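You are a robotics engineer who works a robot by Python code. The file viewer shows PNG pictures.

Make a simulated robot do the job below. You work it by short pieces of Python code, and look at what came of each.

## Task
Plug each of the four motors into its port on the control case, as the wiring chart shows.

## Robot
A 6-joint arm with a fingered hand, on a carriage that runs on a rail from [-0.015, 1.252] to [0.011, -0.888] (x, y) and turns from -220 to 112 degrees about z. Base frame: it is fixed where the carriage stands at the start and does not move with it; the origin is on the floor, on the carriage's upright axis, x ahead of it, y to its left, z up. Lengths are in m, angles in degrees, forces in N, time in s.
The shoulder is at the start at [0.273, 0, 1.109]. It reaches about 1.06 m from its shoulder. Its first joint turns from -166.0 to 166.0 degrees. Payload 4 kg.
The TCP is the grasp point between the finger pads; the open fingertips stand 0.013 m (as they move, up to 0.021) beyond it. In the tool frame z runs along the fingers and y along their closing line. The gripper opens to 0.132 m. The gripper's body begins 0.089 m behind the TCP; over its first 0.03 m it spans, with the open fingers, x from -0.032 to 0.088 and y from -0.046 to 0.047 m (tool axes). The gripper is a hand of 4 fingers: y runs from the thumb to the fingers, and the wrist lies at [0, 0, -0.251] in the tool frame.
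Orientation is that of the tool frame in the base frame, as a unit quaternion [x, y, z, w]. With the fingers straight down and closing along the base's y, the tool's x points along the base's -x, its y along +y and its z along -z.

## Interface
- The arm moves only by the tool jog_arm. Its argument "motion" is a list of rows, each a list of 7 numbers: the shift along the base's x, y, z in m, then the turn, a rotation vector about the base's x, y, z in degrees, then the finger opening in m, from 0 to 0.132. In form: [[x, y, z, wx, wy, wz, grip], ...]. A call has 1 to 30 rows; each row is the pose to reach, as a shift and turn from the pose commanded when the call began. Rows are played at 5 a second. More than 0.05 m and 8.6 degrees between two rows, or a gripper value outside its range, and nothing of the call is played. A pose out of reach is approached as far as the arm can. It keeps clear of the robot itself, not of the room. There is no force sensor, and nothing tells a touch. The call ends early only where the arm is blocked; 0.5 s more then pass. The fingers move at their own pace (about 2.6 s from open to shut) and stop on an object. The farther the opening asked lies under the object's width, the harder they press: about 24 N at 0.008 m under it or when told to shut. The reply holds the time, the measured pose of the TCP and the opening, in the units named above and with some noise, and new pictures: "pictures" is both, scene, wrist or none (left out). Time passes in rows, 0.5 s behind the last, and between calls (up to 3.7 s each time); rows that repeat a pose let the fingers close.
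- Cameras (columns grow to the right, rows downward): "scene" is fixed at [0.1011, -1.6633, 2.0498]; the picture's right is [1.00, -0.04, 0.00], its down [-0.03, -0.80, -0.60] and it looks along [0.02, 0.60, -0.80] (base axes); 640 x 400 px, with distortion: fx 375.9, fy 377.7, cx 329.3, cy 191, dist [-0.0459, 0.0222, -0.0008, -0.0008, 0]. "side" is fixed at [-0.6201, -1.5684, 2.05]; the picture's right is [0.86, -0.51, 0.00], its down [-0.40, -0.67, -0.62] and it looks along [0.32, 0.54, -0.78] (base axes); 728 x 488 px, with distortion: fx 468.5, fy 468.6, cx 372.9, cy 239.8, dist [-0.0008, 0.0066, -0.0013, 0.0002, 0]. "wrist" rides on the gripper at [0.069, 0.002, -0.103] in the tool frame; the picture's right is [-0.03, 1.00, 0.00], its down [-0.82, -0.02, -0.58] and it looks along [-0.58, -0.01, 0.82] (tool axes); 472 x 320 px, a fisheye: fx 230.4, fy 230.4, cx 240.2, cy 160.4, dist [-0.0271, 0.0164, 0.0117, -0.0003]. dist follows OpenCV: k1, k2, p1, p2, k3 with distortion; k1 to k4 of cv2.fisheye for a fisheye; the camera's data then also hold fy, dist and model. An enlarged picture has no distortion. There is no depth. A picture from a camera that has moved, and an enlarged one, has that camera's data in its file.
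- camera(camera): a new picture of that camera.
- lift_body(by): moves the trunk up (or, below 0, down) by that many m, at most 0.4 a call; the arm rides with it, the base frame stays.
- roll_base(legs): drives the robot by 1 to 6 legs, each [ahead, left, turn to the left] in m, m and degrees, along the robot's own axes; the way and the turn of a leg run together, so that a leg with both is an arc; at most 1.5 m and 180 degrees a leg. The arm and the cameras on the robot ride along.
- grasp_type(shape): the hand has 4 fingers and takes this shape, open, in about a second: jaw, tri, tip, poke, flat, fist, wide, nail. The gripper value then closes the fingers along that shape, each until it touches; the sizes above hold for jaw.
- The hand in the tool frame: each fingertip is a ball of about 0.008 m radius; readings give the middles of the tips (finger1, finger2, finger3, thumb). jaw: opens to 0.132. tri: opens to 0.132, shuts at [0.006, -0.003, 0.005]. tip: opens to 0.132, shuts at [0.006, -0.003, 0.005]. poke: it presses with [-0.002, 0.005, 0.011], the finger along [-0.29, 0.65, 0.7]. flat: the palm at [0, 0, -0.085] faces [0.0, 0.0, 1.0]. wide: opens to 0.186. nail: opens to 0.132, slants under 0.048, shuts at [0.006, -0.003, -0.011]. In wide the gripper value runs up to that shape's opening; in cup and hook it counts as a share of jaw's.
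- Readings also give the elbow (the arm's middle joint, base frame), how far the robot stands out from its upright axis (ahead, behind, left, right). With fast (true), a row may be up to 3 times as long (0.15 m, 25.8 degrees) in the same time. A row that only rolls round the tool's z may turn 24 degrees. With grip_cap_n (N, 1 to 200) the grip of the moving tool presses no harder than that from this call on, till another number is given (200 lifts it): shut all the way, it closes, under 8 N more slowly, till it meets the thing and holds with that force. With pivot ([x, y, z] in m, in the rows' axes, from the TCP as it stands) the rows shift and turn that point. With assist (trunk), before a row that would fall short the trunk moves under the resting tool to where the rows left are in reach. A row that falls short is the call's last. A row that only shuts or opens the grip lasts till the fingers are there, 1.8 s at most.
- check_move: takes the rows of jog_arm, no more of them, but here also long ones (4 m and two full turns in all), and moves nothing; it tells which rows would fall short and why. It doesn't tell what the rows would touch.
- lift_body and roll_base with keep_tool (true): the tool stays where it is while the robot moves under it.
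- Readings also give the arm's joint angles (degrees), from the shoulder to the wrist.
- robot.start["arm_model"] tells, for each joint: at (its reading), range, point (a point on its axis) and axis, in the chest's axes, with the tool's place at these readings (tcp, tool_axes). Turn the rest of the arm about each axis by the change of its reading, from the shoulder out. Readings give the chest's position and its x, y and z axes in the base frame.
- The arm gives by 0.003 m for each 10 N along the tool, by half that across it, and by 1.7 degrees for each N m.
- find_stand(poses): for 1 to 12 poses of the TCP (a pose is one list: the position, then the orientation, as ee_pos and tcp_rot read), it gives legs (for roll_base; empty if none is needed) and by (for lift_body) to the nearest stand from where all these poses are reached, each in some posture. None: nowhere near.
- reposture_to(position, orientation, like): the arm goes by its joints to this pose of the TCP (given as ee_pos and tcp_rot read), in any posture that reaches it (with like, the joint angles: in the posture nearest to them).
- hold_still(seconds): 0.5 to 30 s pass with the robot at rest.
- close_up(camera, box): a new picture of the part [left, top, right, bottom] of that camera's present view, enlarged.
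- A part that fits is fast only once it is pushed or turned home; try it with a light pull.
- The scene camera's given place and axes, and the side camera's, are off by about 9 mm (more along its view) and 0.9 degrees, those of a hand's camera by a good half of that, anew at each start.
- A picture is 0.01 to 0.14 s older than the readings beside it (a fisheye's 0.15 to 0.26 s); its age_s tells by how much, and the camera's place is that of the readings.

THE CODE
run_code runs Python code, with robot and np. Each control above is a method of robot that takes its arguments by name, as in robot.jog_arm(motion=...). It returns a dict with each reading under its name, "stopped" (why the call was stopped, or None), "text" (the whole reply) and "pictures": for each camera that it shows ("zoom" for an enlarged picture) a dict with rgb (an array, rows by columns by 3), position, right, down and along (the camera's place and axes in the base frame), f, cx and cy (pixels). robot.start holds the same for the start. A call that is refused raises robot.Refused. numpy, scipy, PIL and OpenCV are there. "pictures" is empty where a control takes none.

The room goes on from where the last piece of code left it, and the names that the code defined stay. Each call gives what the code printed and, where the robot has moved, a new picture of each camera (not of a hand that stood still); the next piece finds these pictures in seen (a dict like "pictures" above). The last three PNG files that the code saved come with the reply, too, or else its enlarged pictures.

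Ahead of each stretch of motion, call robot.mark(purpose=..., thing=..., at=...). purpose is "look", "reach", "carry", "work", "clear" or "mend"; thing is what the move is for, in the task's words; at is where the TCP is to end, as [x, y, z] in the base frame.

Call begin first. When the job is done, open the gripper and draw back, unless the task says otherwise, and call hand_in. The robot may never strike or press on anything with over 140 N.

Request:
begin()

```text
The code runs in /workdir/runs/start0.
time_s: 0.0
ee_pos: [0.4444, -0.6026, 1.143]
tcp_rot: [0.0, 1.0, 0.0, 0.0]
grip_width: 0.132
shape: jaw
fingertips: [[0.018, 0.0744, 0.0047], [-0.0181, 0.0744, 0.0048], [-0.0182, -0.0738, 0.0045], [0.0174, -0.0734, 0.0054]]
joint angles: [74.1, 31.0, 0.0, 74.0, 0.0, 75.0, -164.1]
elbow: [0.3404, -0.2445, 1.4527]
trunk travel left (down, up): [-0.425, 0.203]
robot x, y, heading: [0.0044, -0.0002, -0.1]
stands out: [0.493, 0.3, 1.483, 1.12]
chest position: [0.2725, 0.0008, 1.1089]
chest axes: [[1.0, 0.0, 0.0], [0.0, 1.0, 0.0], [0.0, 0.0, 1.0]]
at 0 s; pictures: scene, wrist, side
```

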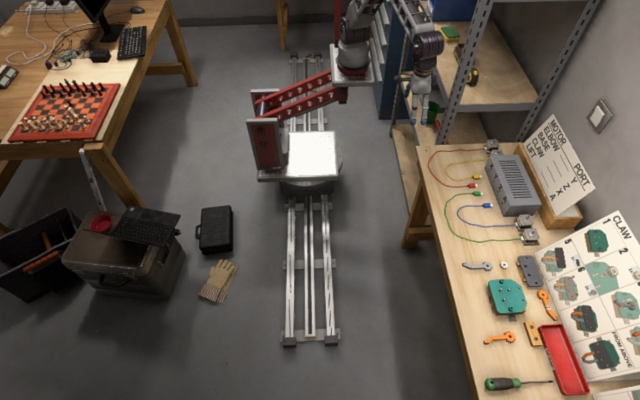

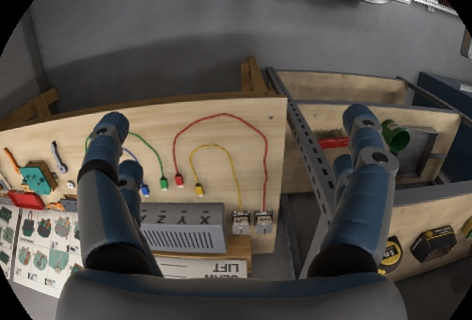

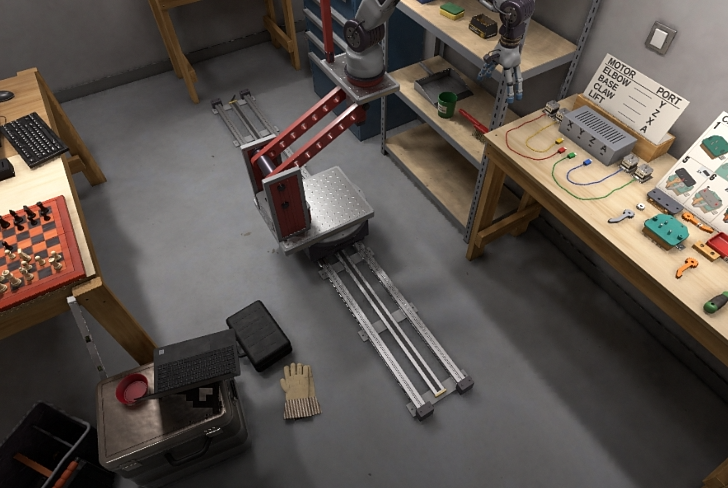

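```python
print(robot.start.keys())
print(robot.start['arm_model'])
for k,v in robot.start['pictures'].items():
    print(k,{a:(b if a!='rgb' else b.shape) for a,b in v.items()})
from PIL import Image
def save(p,name):
    Image.fromarray(p['rgb']).save(name)
z1=robot.close_up(camera='side',box=[490,40,700,210]);
z2=robot.close_up(camera='scene',box=[415,105,605,260]);
z3=robot.close_up(camera='wrist',box=[110,100,300,290]);
for z in (z1,z2,z3):
    print(z['text']); print({a:(b if a!='rgb' else b.shape) for a,b in z['pictures']['zoom'].items()})
```

```text
dict_keys(['stopped', 'text', 'time_s', 'ee_pos', 'tcp_rot', 'grip_width', 'shape', 'fingertips', 'joint angles', 'elbow', 'trunk travel left (down, up)', 'robot x, y, heading', 'stands out', 'chest position', 'chest axes', 'pictures', 'arm_model'])
{'at': [74.15, 31.0, 0.0, 73.97, -0.01, 75.03, -164.14], 'range': [[-164.0, 164.0], [-84.0, 118.0], [0.0, 0.0], [2.0, 147.0], [-164.0, 164.0], [-115.0, 115.0], [-172.0, 172.0]], 'point': [[0.0, 0.0, -0.1625], [0.0, 0.0, 0.0], [0.0179, -0.063, 0.109], [0.069, -0.2431, 0.3428], [0.1036, -0.3648, 0.3504], [0.1711, -0.6025, 0.2844], [0.1711, -0.6025, 0.2144]], 'axis': [[0.0, 0.0, -1.0], [0.962, 0.2732, 0.0], [0.0, 0.0, 0.0], [0.962, 0.2732, 0.0], [0.2639, -0.9293, -0.2582], [0.962, 0.2732, -0.0001], [-0.0001, -0.0001, -1.0]], 'slides': [False, False, False, False, False, False, False], 'tcp': [0.1711, -0.6025, 0.0331], 'tool_axes': [[-1.0, 0.0, 0.0001], [0.0, 1.0, -0.0001], [-0.0001, -0.0001, -1.0]]}
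scene {'position': array([ 0.1011, -1.6633,  2.0498]), 'right': array([ 0.9992, -0.0398,  0.    ]), 'down': array([-0.0319, -0.8011, -0.5977]), 'along': array([ 0.0238,  0.5972, -0.8017]), 'f': 375.9, 'cx': 329.3, 'cy': 191.0, 'fy': 377.7, 'dist': array([-0.0459,  0.0222, -0.0008, -0.0008,  0.    ]), 'model': 'radial', 'age_s': 0.026, 'rgb': (400, 640, 3)}
wrist {'position': array([ 0.3747, -0.6008,  1.2468]), 'right': array([ 2.450e-02,  9.997e-01, -3.000e-04]), 'down': array([ 0.8161, -0.0198,  0.5776]), 'along': array([ 0.5775, -0.0144, -0.8164]), 'f': 230.4, 'cx': 240.2, 'cy': 160.4, 'fy': 230.4, 'dist': array([-0.0271,  0.0164,  0.0117, -0.0003]), 'model': 'fisheye', 'age_s': 0.207, 'rgb': (320, 472, 3)}
side {'position': array([-0.6201, -1.5684,  2.05  ]), 'right': array([ 0.8611, -0.5084,  0.    ]), 'down': array([-0.398 , -0.6741, -0.6223]), 'along': array([ 0.3164,  0.5359, -0.7828]), 'f': 468.5, 'cx': 372.9, 'cy': 239.8, 'fy': 468.6, 'dist': array([-0.0008,  0.0066, -0.0013,  0.0002,  0.    ]), 'model': 'radial', 'age_s': 0.035, 'rgb': (488, 728, 3)}
2.86 times; it has an f, cx and cy of its own
{'position': array([-0.6201, -1.5684,  2.05  ]), 'right': array([ 0.8611, -0.5084,  0.    ]), 'down': array([-0.398 , -0.6741, -0.6223]), 'along': array([ 0.3164,  0.5359, -0.7828]), 'f': 1338.9, 'cx': -269.6, 'cy': 569.5, 'age_s': 0.035, 'rgb': (485, 728, 3)}
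2.52 times; it has an f, cx and cy of its own
{'position': array([ 0.1011, -1.6633,  2.0498]), 'right': array([ 0.9992, -0.0398,  0.    ]), 'down': array([-0.0319, -0.8011, -0.5977]), 'along': array([ 0.0238,  0.5972, -0.8017]), 'f': 947.1, 'cx': -143.2, 'cy': 219.6, 'age_s': 0.026, 'rgb': (397, 640, 3)}
1.98 times; it has an f, cx and cy of its own
{'position': array([ 0.3747, -0.6008,  1.2468]), 'right': array([ 2.450e-02,  9.997e-01, -3.000e-04]), 'down': array([ 0.8161, -0.0198,  0.5776]), 'along': array([ 0.5775, -0.0144, -0.8164]), 'f': 455.3, 'cx': 334.4, 'cy': 138.8, 'age_s': 0.207, 'rgb': (472, 472, 3)}
at 0 s; pictures: 002_zoom.png, 003_zoom.png, 004_zoom.png
```

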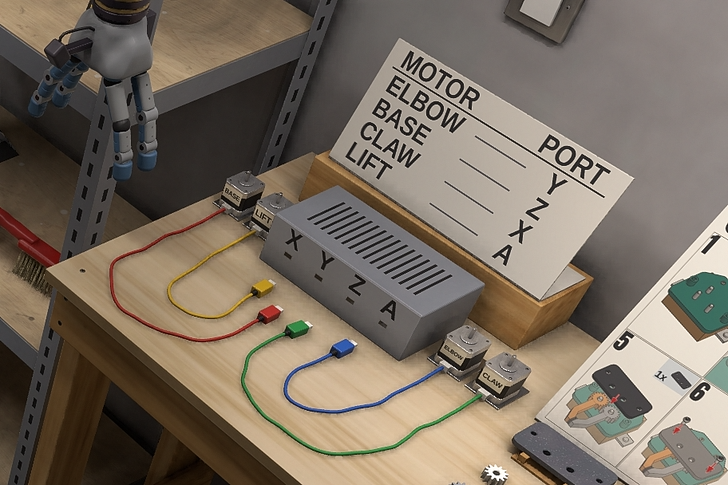

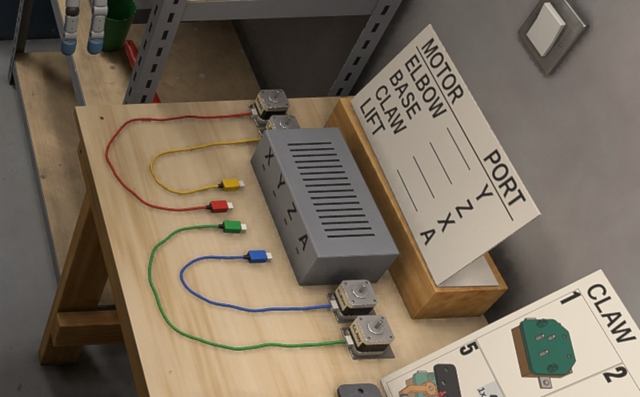

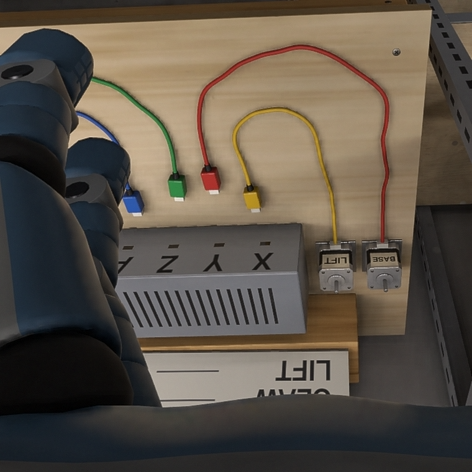

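```python
Z={}
Z['side1']=robot.close_up(camera='side',box=[535,110,635,177])['pictures']['zoom']
Z['scene1']=robot.close_up(camera='scene',box=[450,150,550,220])['pictures']['zoom']
Z['wrist1']=robot.close_up(camera='wrist',box=[135,160,235,240])['pictures']['zoom']
for k,z in Z.items():
    print(k,{a:(b if a!='rgb' else b.shape) for a,b in z.items()})
    im=Image.fromarray(z['rgb']); im=im.resize((im.width*2,im.height*2),Image.LANCZOS); im.save(k+'.png')
```

```text
side1 {'position': array([-0.6201, -1.5684,  2.05  ]), 'right': array([ 0.8611, -0.5084,  0.    ]), 'down': array([-0.398 , -0.6741, -0.6223]), 'along': array([ 0.3164,  0.5359, -0.7828]), 'f': 3391.7, 'cx': -1169.6, 'cy': 937.8, 'age_s': 0.035, 'rgb': (485, 728, 3)}
scene1 {'position': array([ 0.1011, -1.6633,  2.0498]), 'right': array([ 0.9992, -0.0398,  0.    ]), 'down': array([-0.0319, -0.8011, -0.5977]), 'along': array([ 0.0238,  0.5972, -0.8017]), 'f': 2109.2, 'cx': -649.2, 'cy': 231.7, 'age_s': 0.026, 'rgb': (397, 640, 3)}
wrist1 {'position': array([ 0.3747, -0.6008,  1.2468]), 'right': array([ 2.450e-02,  9.997e-01, -3.000e-04]), 'down': array([ 0.8161, -0.0198,  0.5776]), 'along': array([ 0.5775, -0.0144, -0.8164]), 'f': 951.5, 'cx': 493.3, 'cy': 50.0, 'age_s': 0.207, 'rgb': (472, 472, 3)}
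at 0 s; pictures: side1.png, scene1.png, wrist1.png
```

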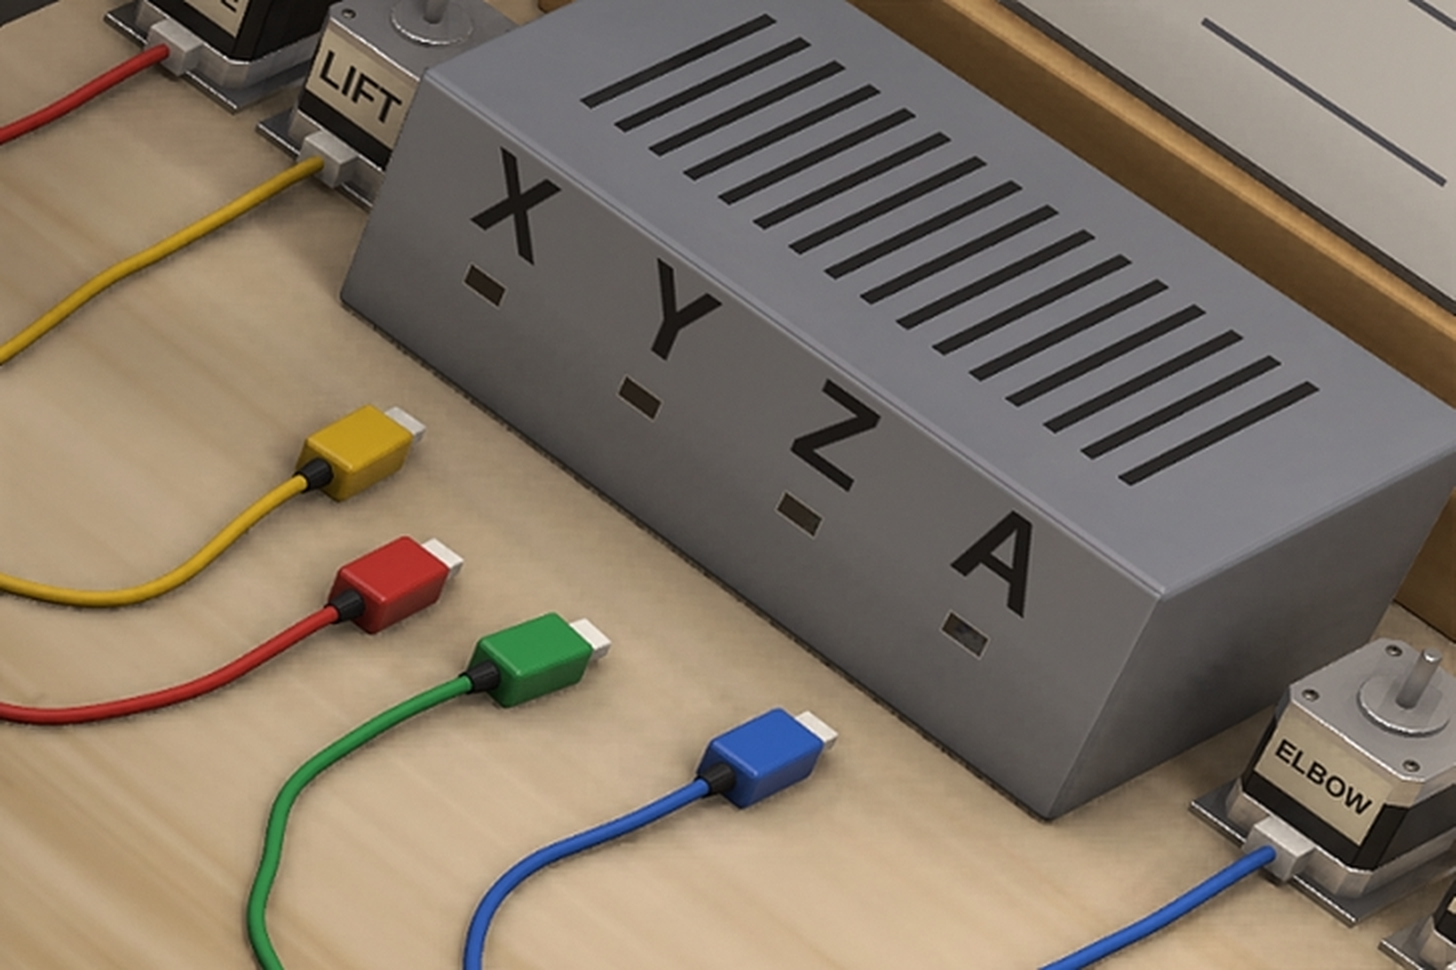

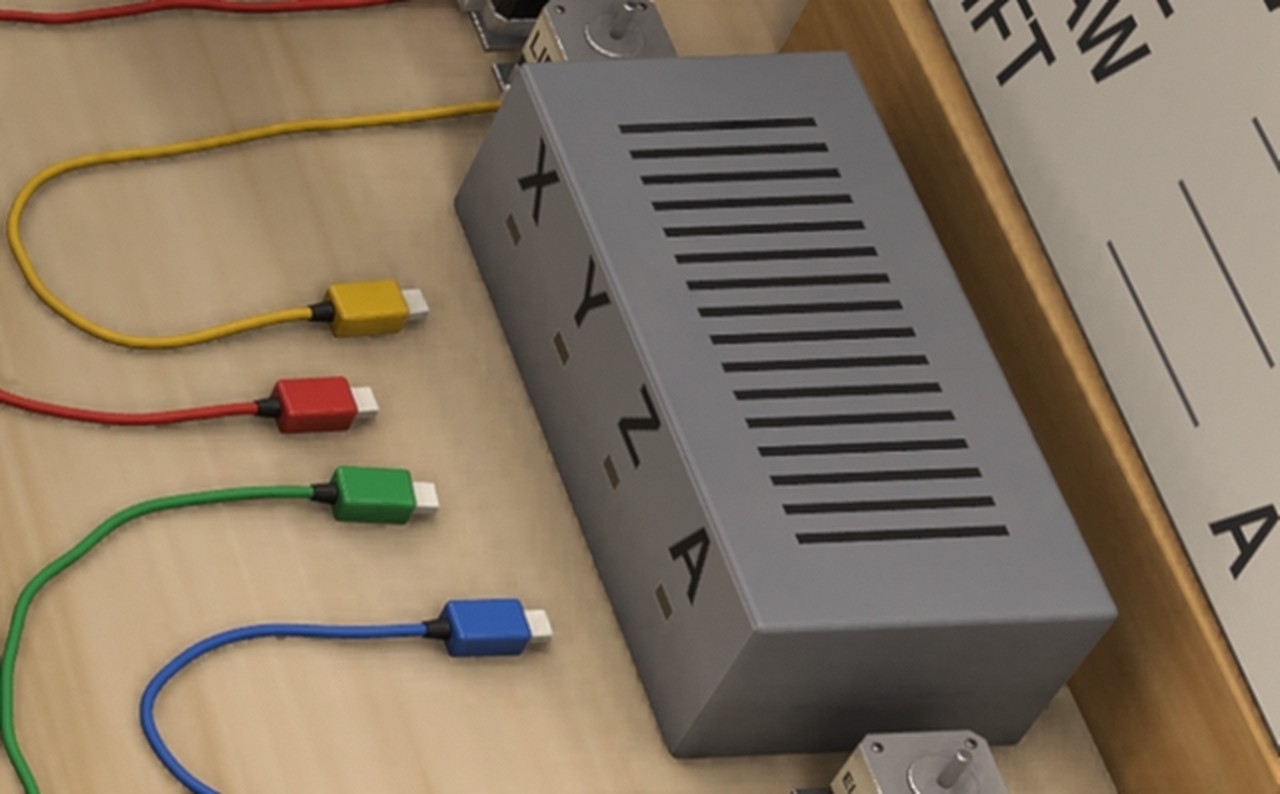

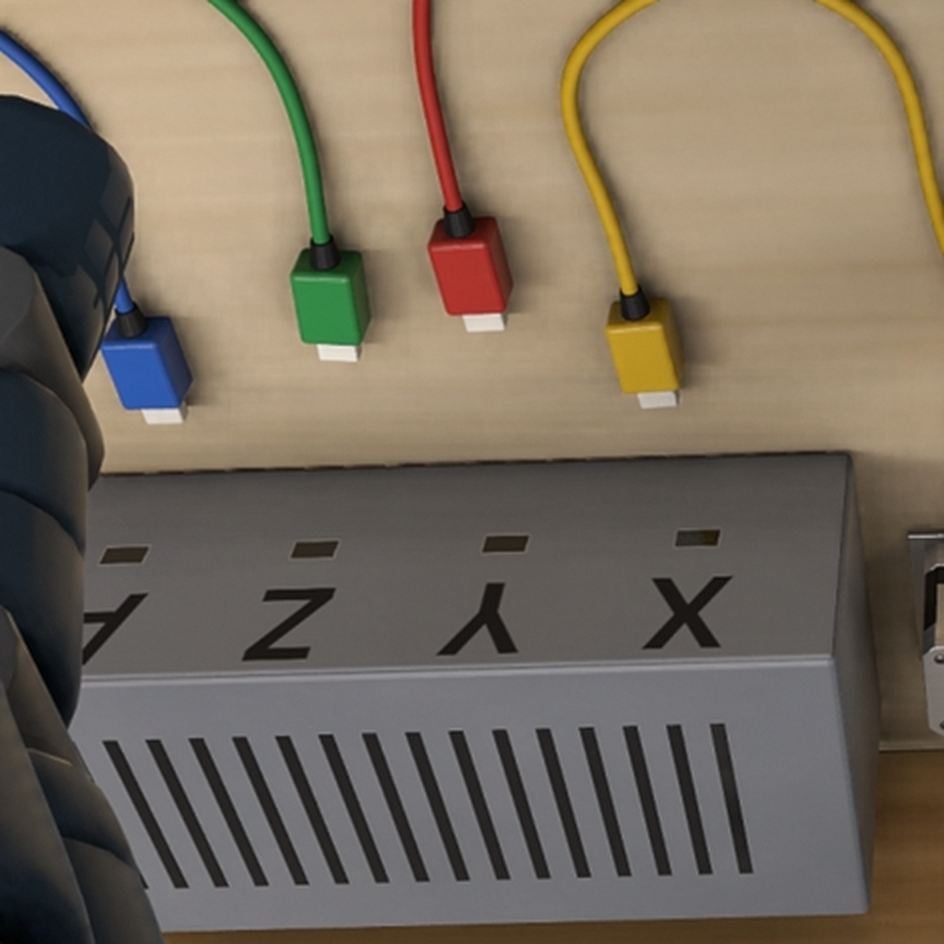

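```python
from scipy.spatial.transform import Rotation as Rot
from scipy.optimize import least_squares
import cv2
def ray(z,u,v):
    d=z['right']*(u-z['cx'])/z['f']+z['down']*(v-z['cy'])/z['f']+z['along']
    return np.array(z['position']),d/np.linalg.norm(d)
def tri(rs):
    A=np.zeros((3,3));b=np.zeros(3)
    for o,d in rs:
        M=np.eye(3)-np.outer(d,d);A+=M;b+=M@o
    p=np.linalg.solve(A,b)
    return p,[float(np.linalg.norm(np.cross(p-o,d))) for o,d in rs]
h=lambda U:((U[0]+.5)/2-.5,(U[1]+.5)/2-.5)
obs0={
'FLB':dict(side1=(342,298),scene1=(455,205),wrist1=(851,453)),
'FLT':dict(side1=(427,70),scene1=(522,65),wrist1=(833,657)),
'FRB':dict(side1=(1047,820),scene1=(673,756)),
'FRT':dict(side1=(1160,596),scene1=(757,630)),
'BLT':dict(scene1=(846,52),wrist1=(868,912)),
'X':dict(side1=(484,286),scene1=(514,230),wrist1=(698,538)),
'Y':dict(side1=(640,398),scene1=(561,349),wrist1=(505,544)),
'Z':dict(side1=(799,514),scene1=(612,472),wrist1=(314,549)),
'A':dict(side1=(965,635),scene1=(663,602),wrist1=(124,555)),
'ytip':dict(side1=(413,417),scene1=(424,298),wrist1=(658,407)),
'rtip':dict(side1=(450,549),scene1=(374,397),wrist1=(486,330)),
'gtip':dict(side1=(598,628),scene1=(435,492),wrist1=(340,360)),
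'btip':dict(side1=(825,721),scene1=(548,620),wrist1=(165,423)),
'yneck':dict(side1=(305,480),scene1=(311,313),wrist1=(630,293)),
'rneck':dict(side1=(335,611),scene1=(258,408),wrist1=(454,209)),
'gneck':dict(side1=(471,682),scene1=(313,493),wrist1=(321,240)),
'bneck':dict(side1=(705,783),scene1=(426,629),wrist1=(127,309)),
}
for k,o in obs0.items():
    p,e=tri([ray(Z[c],*h(u)) for c,u in o.items()])
    print(k,p.round(4),np.round(e,4))
```

```text
FLB [ 0.7999 -0.65    0.8356] [0.0143 0.0115 0.004 ]
FLT [ 0.7984 -0.65    0.9132] [0.0139 0.0109 0.0042]
FRB [ 0.8155 -0.8897  0.8245] [0.0113 0.0113]
FRT [ 0.8161 -0.8881  0.8992] [0.0113 0.0113]
BLT [ 0.9263 -0.6525  0.9049] [0.0015 0.0015]
X [ 0.7971 -0.6921  0.8706] [0.0139 0.0112 0.0039]
Y [ 0.7969 -0.7483  0.872 ] [0.0137 0.0114 0.0036]
Z [ 0.7971 -0.8039  0.8729] [0.0135 0.0114 0.0038]
A [ 0.7974 -0.8595  0.8735] [0.0131 0.0113 0.0034]
ytip [ 0.7686 -0.7039  0.8464] [0.0131 0.0108 0.0039]
rtip [ 0.7371 -0.7489  0.8469] [0.013  0.011  0.0038]
gtip [ 0.7467 -0.7924  0.8478] [0.0129 0.0111 0.0037]
btip [ 0.7698 -0.849   0.8485] [0.0127 0.011  0.0037]
yneck [ 0.7265 -0.707   0.8442] [0.0133 0.0112 0.0038]
rneck [ 0.6948 -0.7505  0.8451] [0.0131 0.0113 0.0037]
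gneck [ 0.7047 -0.7891  0.8454] [0.0128 0.0112 0.0037]
bneck [ 0.7277 -0.849   0.8461] [0.013  0.0114 0.0037]
at 0 s; pictures: none, as the robot has not moved
```

```python
Z['sideH']=robot.close_up(camera='side',box=[450,0,570,110])['pictures']['zoom']
Z['sceneH']=robot.close_up(camera='scene',box=[380,20,500,160])['pictures']['zoom']
Z['sideC']=robot.close_up(camera='side',box=[490,90,670,210])['pictures']['zoom']
for k in ['sideH','sceneH','sideC']:
    z=Z[k]
    im=Image.fromarray(z['rgb']); im=im.resize((im.width*2,im.height*2),Image.LANCZOS); im.save(k+'.png')
```

```text
at 0 s; pictures: sideH.png, sceneH.png, sideC.png
```

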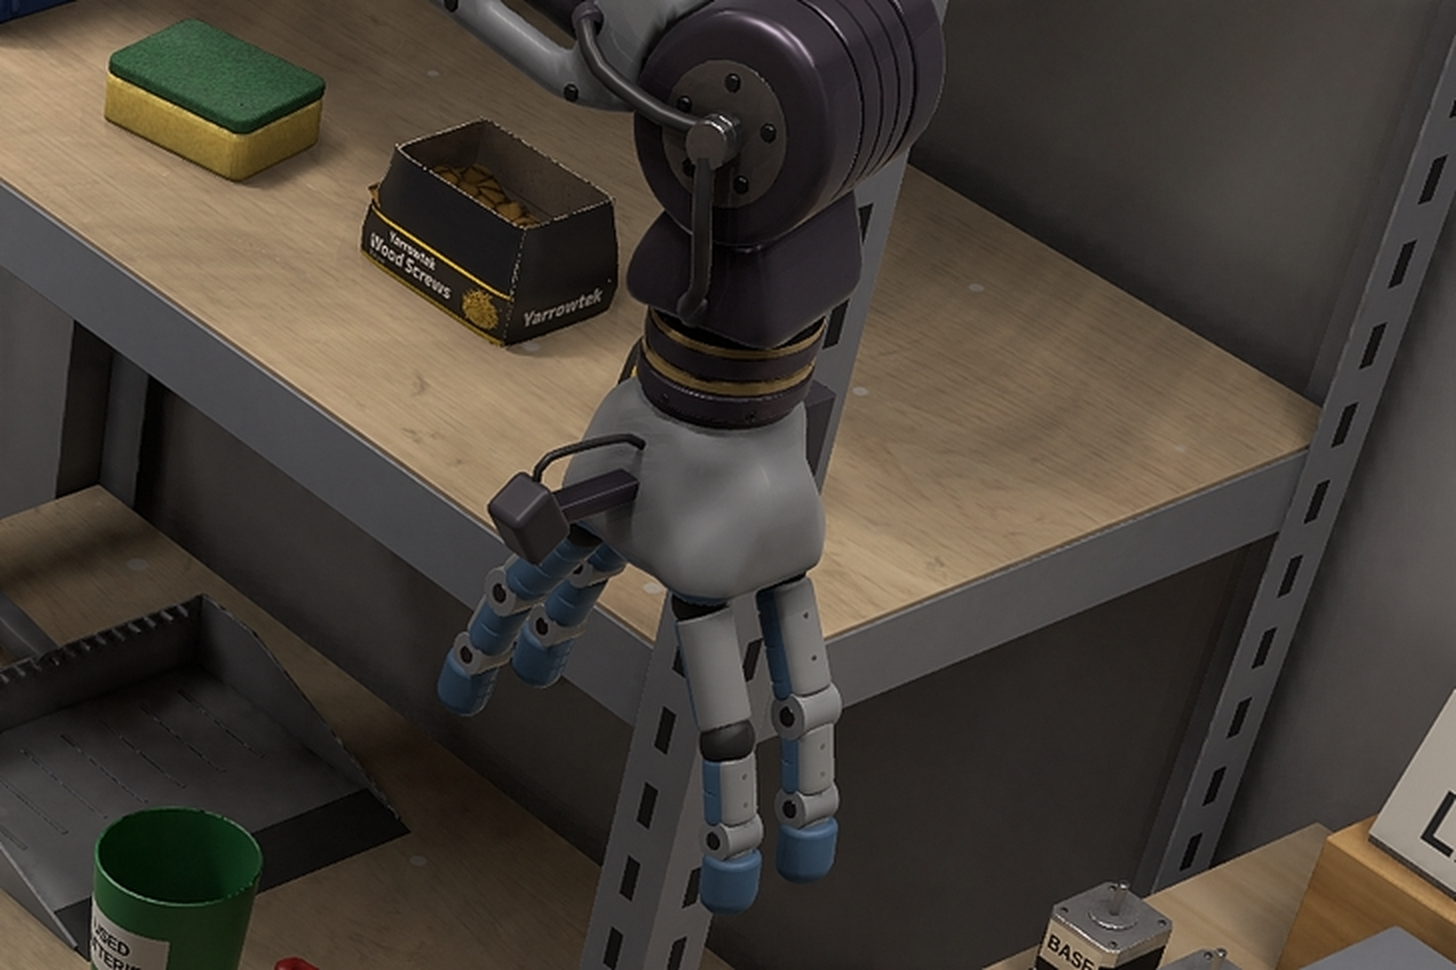

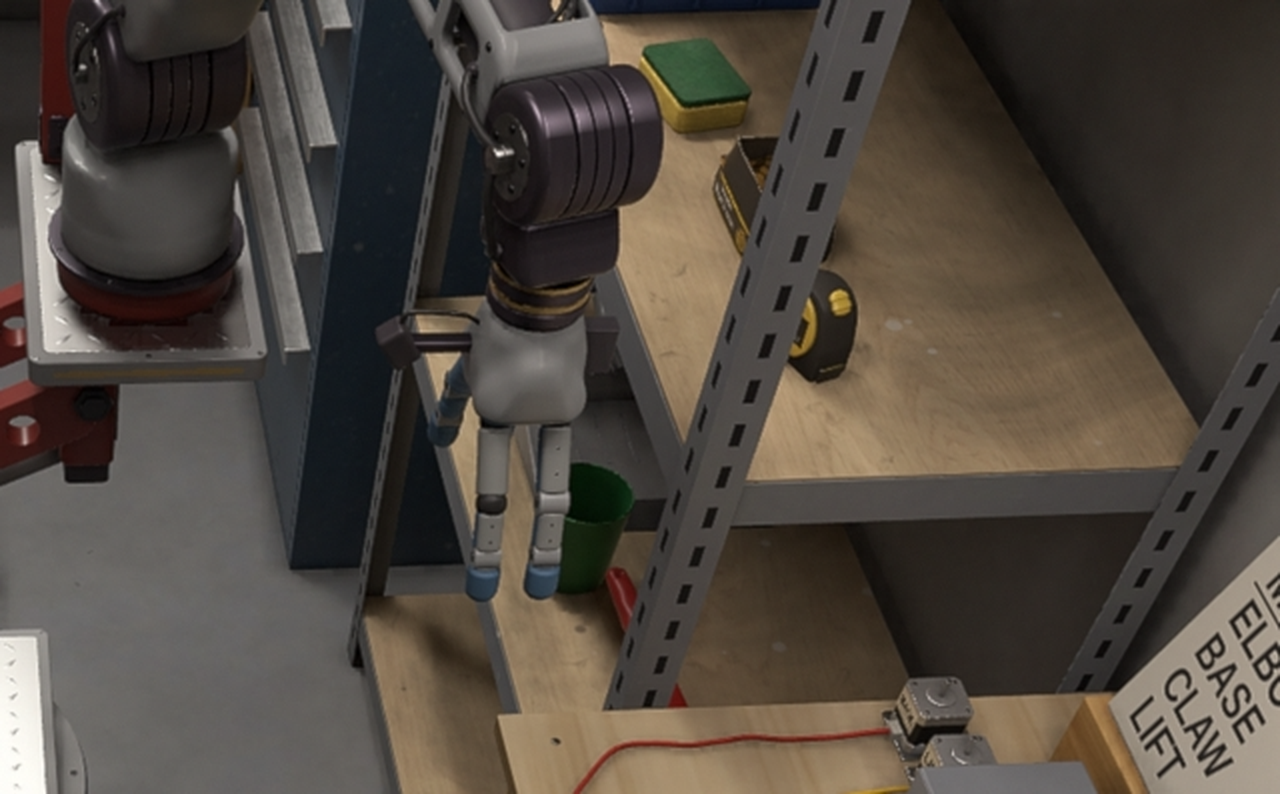

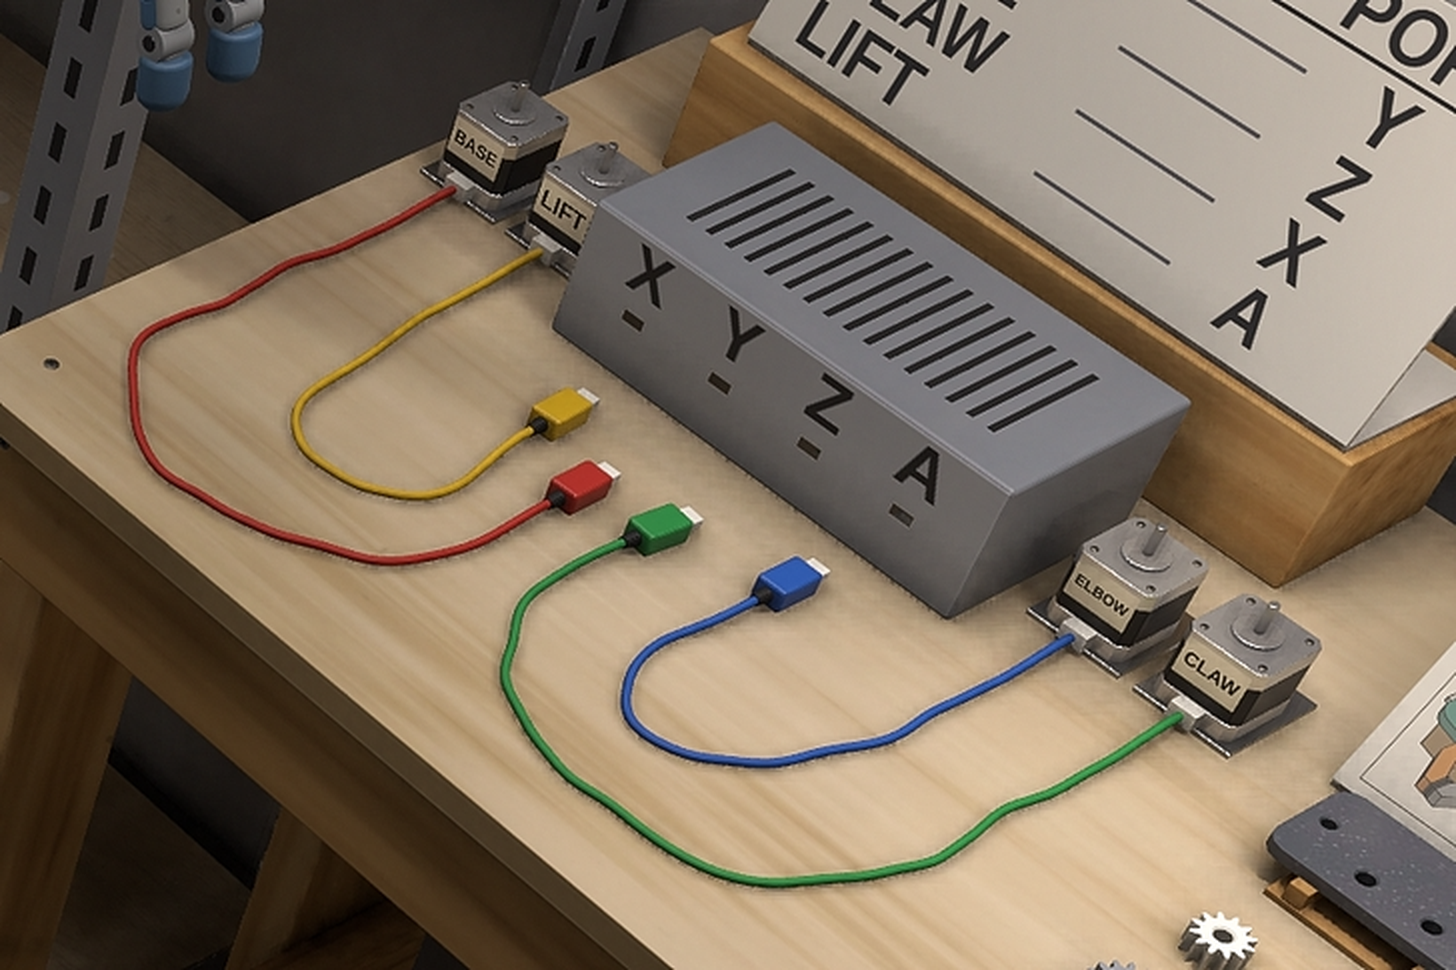

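```python
def proj(z,p):
    d=np.asarray(p)-z['position']
    return np.array([z['cx']+z['f']*(d@z['right'])/(d@z['along']),z['cy']+z['f']*(d@z['down'])/(d@z['along'])])
def onz(z,U,zz):
    o,d=ray(z,*U); return o+d*(zz-o[2])/d[2]
R0=Rot.from_quat(robot.start['tcp_rot']);P0=np.array(robot.start['ee_pos'])
for t in robot.start['fingertips']:
    p=P0+R0.apply(t); print(p.round(4),proj(Z['sideH'],p)*2+.5,proj(Z['sceneH'],p)*2+.5)
print('post',tri([ray(Z['sideH'],*h((655,640))),ray(Z['sceneH'],*h((690,470)))]))
print('table corner',tri([ray(Z['sideC'],*h((51,364))),ray(Z['sceneH'],*h((556,741)))]))
cab={'y':[(540,253),(420,317),(330,378),(297,420),(325,465),(420,496),(475,478),(532,430)],
'r':[(453,190),(330,252),(285,266),(150,332),(132,380),(150,465),(250,520),(390,562),(480,545),(550,502)],
'g':[(1180,716),(1060,788),(1005,810),(935,862),(780,883),(690,860),(570,775),(505,680),(520,600),(625,542)],
'b':[(1072,637),(930,713),(890,740),(770,764),(660,745),(625,700),(660,642),(758,598)]}
for k,v in cab.items():
    P=np.array([onz(Z['sideC'],h(u),0.832) for u in v]); print(k,np.linalg.norm(np.diff(P,axis=0),axis=1).sum().round(3)); print(P[:,:2].round(3).tolist())
def quat(tilt,yaw=0):
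    return (Rot.from_euler('z',yaw,degrees=True)*Rot.from_euler('y',-tilt,degrees=True)*Rot.from_quat([0,1,0,0]))
print(quat(25).as_matrix().round(2))
poses=[[x,y,zz]+quat(t).as_quat().tolist() for x,y,zz in [(0.72,-0.75,0.845),(0.79,-0.69,0.87),(0.79,-0.86,0.87)] for t in (0,25)]
print(robot.find_stand(poses=poses)['text'])
```

```text
[ 0.4264 -0.5282  1.1383] [480.30002179 692.6565389 ] [428.39456494 410.10652444]
[ 0.4625 -0.5282  1.1382] [553.28560297 666.05688217] [481.63620535 408.8555352 ]
[ 0.4626 -0.6764  1.1385] [810.88187525 860.10009085] [522.43972844 559.21432768]
[ 0.427  -0.676   1.1376] [735.71902787 890.90467865] [466.07494554 561.39051359]
post (array([ 0.67712846, -0.39082718,  0.98739507]), [0.0182991686351564, 0.018299168635156213])
table corner (array([ 0.58187152, -0.52325352,  0.81603707]), [0.010674669125666612, 0.010674669125666935])
y 0.366
[[0.848, -0.582], [0.759, -0.589], [0.687, -0.602], [0.651, -0.618], [0.639, -0.65], [0.663, -0.691], [0.695, -0.694], [0.745, -0.682]]
r 0.541
[[0.847, -0.52], [0.756, -0.526], [0.728, -0.523], [0.633, -0.529], [0.601, -0.553], [0.566, -0.607], [0.581, -0.662], [0.618, -0.718], [0.663, -0.731], [0.714, -0.726]]
g 0.54
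[[0.857, -0.981], [0.773, -0.985], [0.741, -0.982], [0.689, -0.988], [0.62, -0.963], [0.596, -0.932], [0.589, -0.866], [0.608, -0.806], [0.652, -0.769], [0.724, -0.765]]
b 0.374
[[0.856, -0.919], [0.76, -0.921], [0.73, -0.924], [0.672, -0.907], [0.638, -0.873], [0.646, -0.844], [0.688, -0.824], [0.75, -0.825]]
[[-0.91  0.    0.42]
 [ 0.    1.    0.  ]
 [-0.42  0.   -0.91]]
legs: [[0.0055, -0.4545, 0.0]]
by: 0.0
at 0 s; pictures: scene, wrist, side
```

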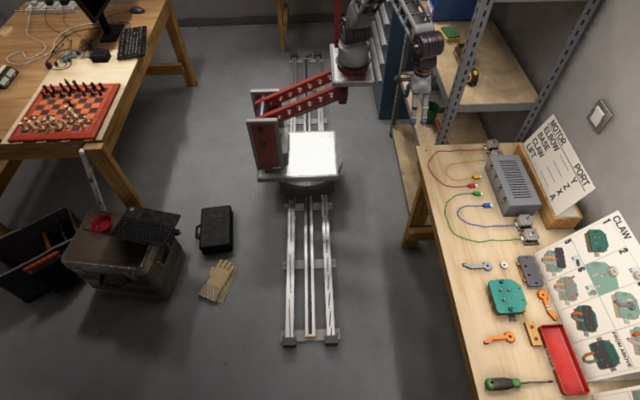

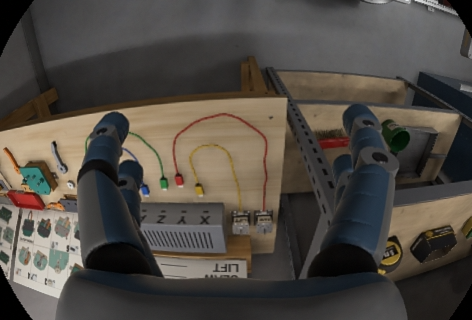

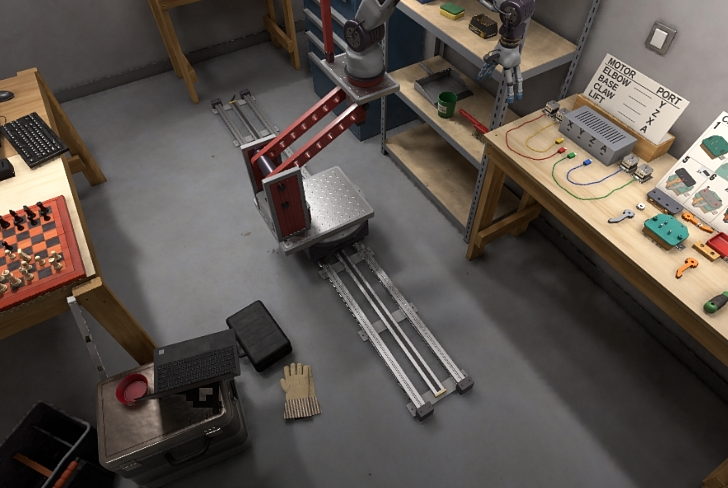

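```python
robot.mark(purpose='reach',thing='plug of the LIFT motor',at=[0.747,-0.705,0.845])
r=robot.roll_base(legs=[[0.0055,-0.4545,0.0]],keep_tool=True); print(r['text'])
r=robot.grasp_type(shape='tip'); print(r['text'])
```

```text
time_s: 6.7
ee_pos: [0.4419, -0.6069, 1.1422]
tcp_rot: [0.003, 1.0, -0.001, 0.0]
grip_width: 0.132
shape: jaw
fingertips: [[0.018, 0.0744, 0.0047], [-0.0181, 0.0744, 0.0048], [-0.0182, -0.0738, 0.0045], [0.0174, -0.0734, 0.0054]]
joint angles: [60.5, -6.9, 0.0, 124.9, 0.0, 62.0, -150.5]
elbow: [0.2721, -0.3037, 1.5357]
trunk travel left (down, up): [-0.425, 0.203]
robot x, y, heading: [0.0051, -0.3079, -0.3]
stands out: [0.497, 0.3, 1.793, 0.812]
chest position: [0.2764, -0.3102, 1.1089]
chest axes: [[1.0, -0.0064, 0.0], [0.0064, 1.0, -0.0001], [0.0, 0.0001, 1.0]]
cut short: leg 1
time_s: 7.6
ee_pos: [0.4419, -0.6071, 1.1423]
tcp_rot: [0.003, 1.0, -0.001, 0.0]
grip_width: 0.132
shape: tip
fingertips: [[0.018, 0.0744, 0.0047], [-0.0181, 0.0744, 0.0048], [-0.0182, -0.0738, 0.0045], [0.0174, -0.0734, 0.0054]]
joint angles: [60.5, -6.9, 0.0, 124.9, 0.0, 62.0, -150.5]
elbow: [0.2721, -0.3037, 1.5357]
trunk travel left (down, up): [-0.425, 0.203]
robot x, y, heading: [0.0051, -0.3078, -0.3]
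stands out: [0.497, 0.3, 1.793, 0.812]
chest position: [0.2764, -0.3102, 1.1089]
chest axes: [[1.0, -0.0065, 0.0], [0.0065, 1.0, 0.0], [0.0, 0.0, 1.0]]
at 8 s; pictures: scene, wrist, side
```

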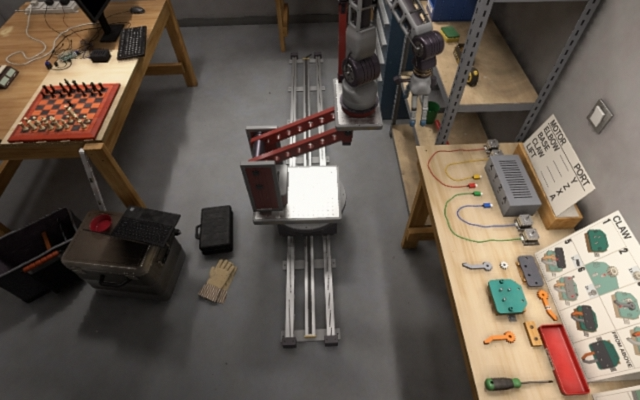

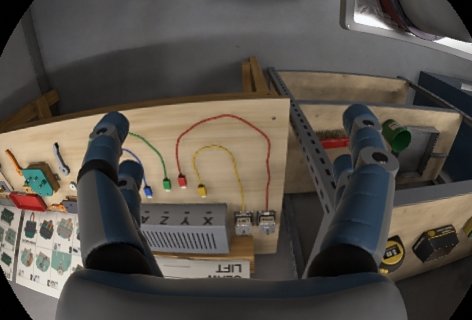

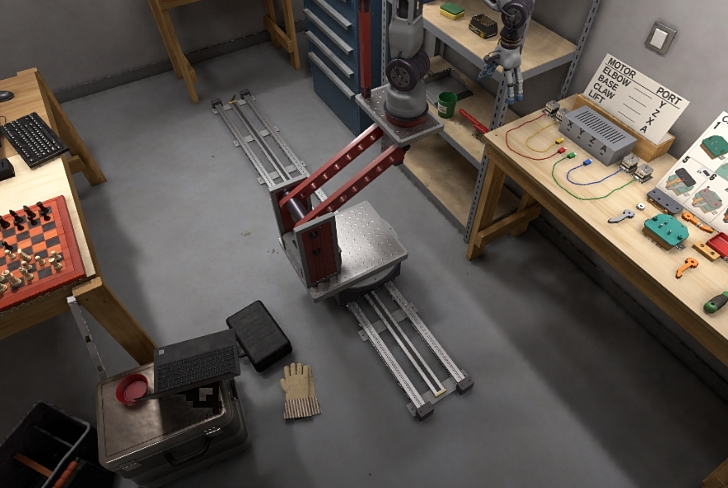

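```python
Z['wrist1']['tcp']=(np.array(robot.start['ee_pos']),np.array(robot.start['tcp_rot']))
r=robot.roll_base(legs=[[0.002,-0.17,0.0]]); print(r['text'])
c=robot.camera(camera='wrist'); print(c.keys()); print(c['text']); print({a:(b if a!='rgb' else b.shape) for a,b in c['pictures']['wrist'].items()})
```

```text
time_s: 9.2
ee_pos: [0.444, -0.7823, 1.1426]
tcp_rot: [0.003, 1.0, -0.001, 0.0]
grip_width: 0.132
shape: tip
fingertips: [[0.018, 0.0744, 0.0047], [-0.0181, 0.0744, 0.0048], [-0.0182, -0.0738, 0.0045], [0.0174, -0.0734, 0.0054]]
joint angles: [60.5, -6.9, 0.0, 124.9, 0.0, 62.0, -150.5]
elbow: [0.2744, -0.4758, 1.5381]
trunk travel left (down, up): [-0.425, 0.203]
robot x, y, heading: [0.0064, -0.484, -0.4]
stands out: [0.497, 0.3, 1.967, 0.637]
chest position: [0.2794, -0.4854, 1.1094]
chest axes: [[1.0, -0.0065, 0.0], [0.0065, 1.0, 0.0], [0.0, 0.0, 1.0]]
dict_keys(['stopped', 'text', 'taken', 'pictures'])
taken
{'position': array([ 0.3757, -0.7797,  1.2472]), 'right': array([ 0.0329,  0.9995, -0.0011]), 'down': array([ 0.8172, -0.0262,  0.5757]), 'along': array([ 0.5754, -0.0198, -0.8176]), 'f': 230.4, 'cx': 240.2, 'cy': 160.4, 'fy': 230.4, 'dist': array([-0.0271,  0.0164,  0.0117, -0.0003]), 'model': 'fisheye', 'age_s': 0.203, 'rgb': (320, 472, 3)}
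at 9 s; pictures: scene, wrist, side
```

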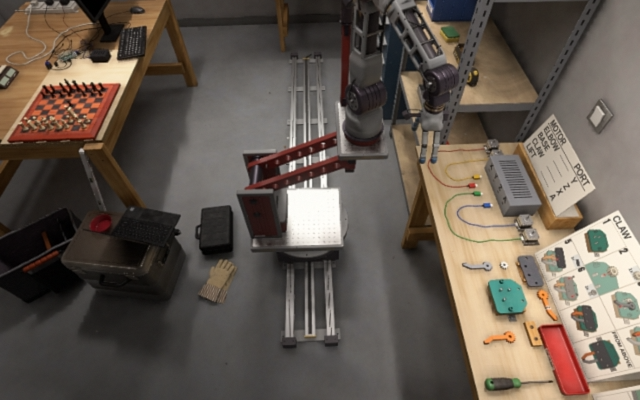

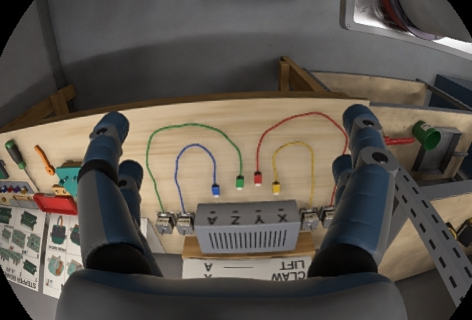

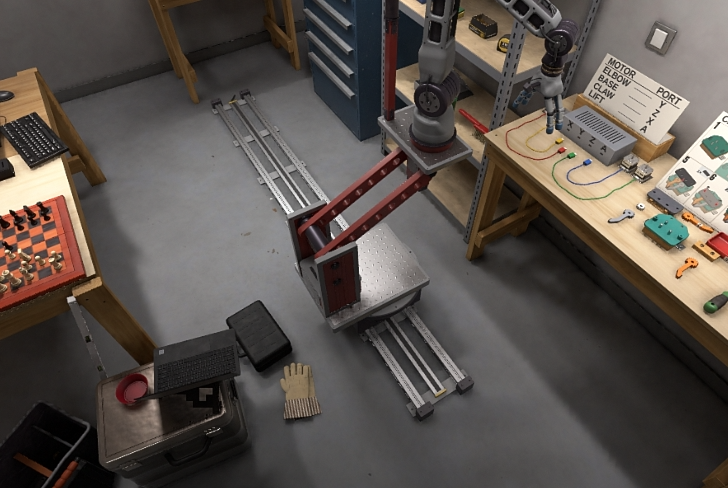

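```python
def zoom(cam,box,name=None,up=2):
    z=robot.close_up(camera=cam,box=[int(round(b)) for b in box])['pictures']['zoom']
    z['cam']=cam
    if name:
        Z[name]=z
        im=Image.fromarray(z['rgb']); im=im.resize((im.width*up,im.height*up),Image.LANCZOS); im.save(name+'.png')
    return z
zoom('wrist',[190,160,305,260],'w2')
state={'P':np.array(r['ee_pos']),'R':Rot.from_quat(r['tcp_rot']),'g':0.132}
def rows_to(wps,vmax=0.035,wmax=6.0,nmin=1,ease=True):
    # wps: list of (P,R,g); one smooth path from the commanded pose
    from scipy.spatial.transform import Slerp
    Ps=[state['P']]+[np.array(w[0],float) for w in wps]
    Rs=[state['R']]+[w[1] for w in wps]
    gs=[state['g']]+[w[2] for w in wps]
    L=[0]
    for i in range(1,len(Ps)):
        L.append(L[-1]+max(np.linalg.norm(Ps[i]-Ps[i-1])/vmax,np.degrees((Rs[i]*Rs[i-1].inv()).magnitude())/wmax,1e-3))
    L=np.array(L); n=max(nmin,int(np.ceil(L[-1]*(1.3 if ease else 1))))
    t=np.arange(1,n+1)/n
    s=(0.55*(3*t**2-2*t**3)+0.45*t if ease else t)*L[-1]
    s=np.minimum(s,L[-1])
    from scipy.interpolate import PchipInterpolator
    Pi=PchipInterpolator(L,np.array(Ps))(s)
    Ri=Slerp(L,Rot.concatenate(Rs))(s)
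    gi=np.interp(s,L,gs)
    rows=[list(map(float,np.r_[Pi[i]-state['P'],np.degrees((Ri[i]*state['R'].inv()).as_rotvec()),gi[i]])) for i in range(n)]
    return rows,(Ps[-1],Rs[-1],gs[-1])
LOG=[]
def go(wps,vmax=0.035,wmax=6.0,nmin=1,ease=True,extra=0,**kw):
    rows,end=rows_to(wps,vmax,wmax,nmin,ease)
    rows+= [rows[-1]]*extra
    r=robot.jog_arm(motion=rows,pictures='none',**kw)
    state['P'],state['R'],state['g']=end
    state['r']=r; LOG.append(r)
    print('rows',len(rows),'stopped',r['stopped'],'t',r['time_s'],'pos',r['ee_pos'],'err mm',((np.array(r['ee_pos'])-end[0])*1e3).round(1),'roterr',np.degrees((Rot.from_quat(r['tcp_rot'])*end[1].inv()).as_rotvec()).round(2),'grip',r['grip_width'])
    print(' tips',r['fingertips'],'chest',r['chest position'])
    return r
rows,_=rows_to([([0.66,-0.735,0.97],quat(10),0.04)])
print(robot.check_move(motion=rows)['text'])
r=go([([0.66,-0.735,0.97],quat(10),0.04)],extra=1)
print(r['text'])
```

```text
every row is in reach
fingertips at the last pose, as now bent (base frame): [[0.643, -0.66, 0.962], [0.679, -0.66, 0.968], [0.679, -0.808, 0.968], [0.643, -0.808, 0.962]]
rows 12 stopped None t 12.1 pos [0.6604, -0.7339, 0.9694] err mm [ 0.4  1.1 -0.6] roterr [-0.1   0.13 -0.12] grip 0.039
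 tips [[0.0181, 0.0283, 0.0041], [-0.0178, 0.0278, 0.0046], [-0.0177, -0.0264, 0.0044], [0.0182, -0.0278, 0.0045]] chest [0.2789, -0.4854, 1.1085]
time_s: 12.1
ee_pos: [0.6604, -0.7339, 0.9694]
tcp_rot: [0.001, 0.996, -0.001, 0.086]
grip_width: 0.039
shape: tip
fingertips: [[0.0181, 0.0283, 0.0041], [-0.0178, 0.0278, 0.0046], [-0.0177, -0.0264, 0.0044], [0.0182, -0.0278, 0.0045]]
joint angles: [35.8, 18.1, 0.0, 126.5, 12.3, 27.9, -136.6]
elbow: [0.4161, -0.5889, 1.5004]
joints allow a turn about the tool's z of: [310.0, -30.0]
trunk travel left (down, up): [-0.425, 0.203]
robot x, y, heading: [0.0035, -0.4815, -0.2]
stands out: [0.686, 0.3, 1.968, 0.637]
chest position: [0.2789, -0.4854, 1.1085]
chest axes: [[1.0, -0.0066, 0.0], [0.0066, 1.0, 0.0], [0.0, 0.0, 1.0]]
at 12 s; pictures: scene, wrist, side, w2.png
```

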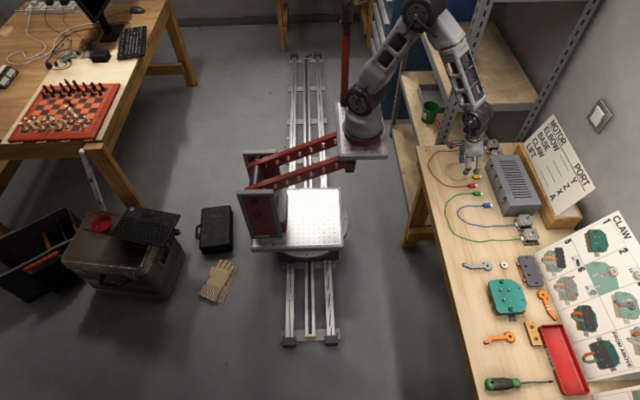

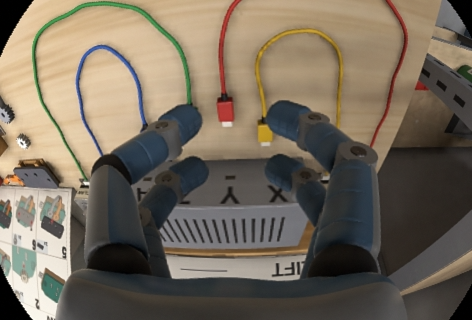

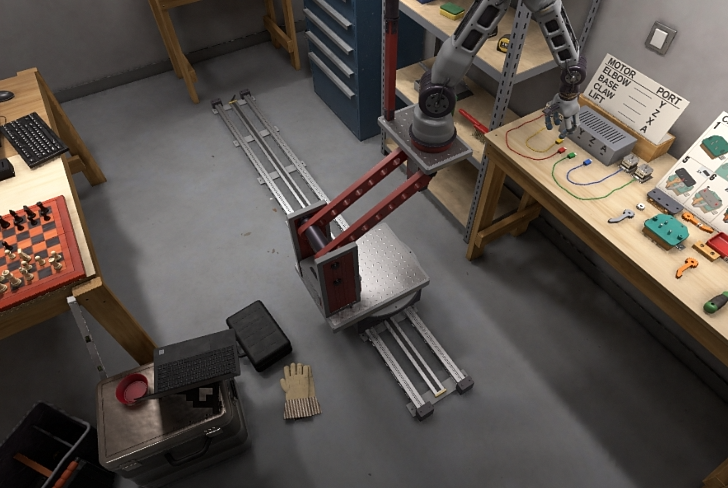

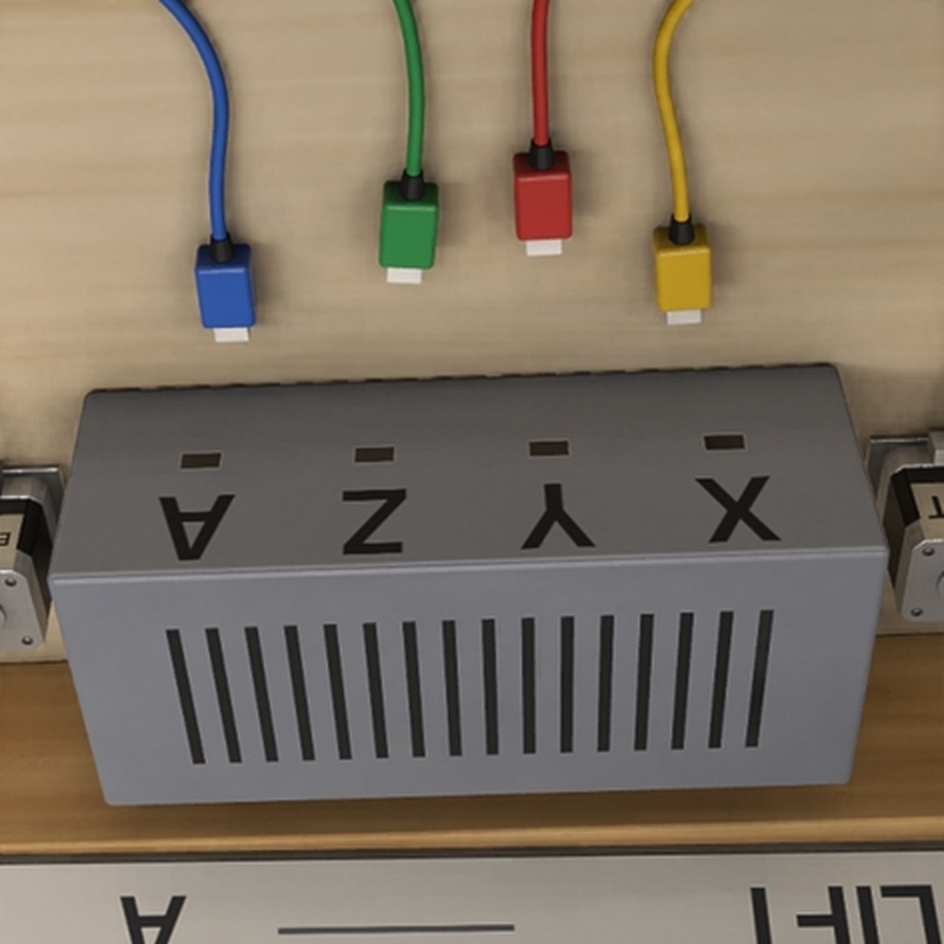

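```python
zoom('wrist',[170,80,320,230],'w3')
zoom('side',[530,85,620,165],'s3')
zoom('scene',[445,130,525,200],'c3')
for k in ['w3','s3','c3']: print(k,{a:(b if a!='rgb' else b.shape) for a,b in Z[k].items()})
Z['w3']['r']=state['r']
```

```text
w3 {'position': array([ 0.5761, -0.7313,  1.0594]), 'right': array([0.0263, 0.9996, 0.0022]), 'down': array([ 0.7055, -0.0201,  0.7085]), 'along': array([ 0.7083, -0.0172, -0.7057]), 'f': 664.3, 'cx': 219.5, 'cy': 254.2, 'age_s': 0.207, 'rgb': (472, 472, 3), 'cam': 'wrist'}
s3 {'position': array([-0.6201, -1.5684,  2.05  ]), 'right': array([ 0.8611, -0.5084,  0.    ]), 'down': array([-0.398 , -0.6741, -0.6223]), 'along': array([ 0.3164,  0.5359, -0.7828]), 'f': 2846.2, 'cx': -862.4, 'cy': 938.1, 'age_s': 0.035, 'rgb': (485, 728, 3), 'cam': 'side'}
c3 {'position': array([ 0.1011, -1.6633,  2.0498]), 'right': array([ 0.9992, -0.0398,  0.    ]), 'down': array([-0.0319, -0.8011, -0.5977]), 'along': array([ 0.0238,  0.5972, -0.8017]), 'f': 2117.0, 'cx': -565.8, 'cy': 345.4, 'age_s': 0.026, 'rgb': (397, 640, 3), 'cam': 'scene'}
at 12 s; pictures: w3.png, s3.png, c3.png
```

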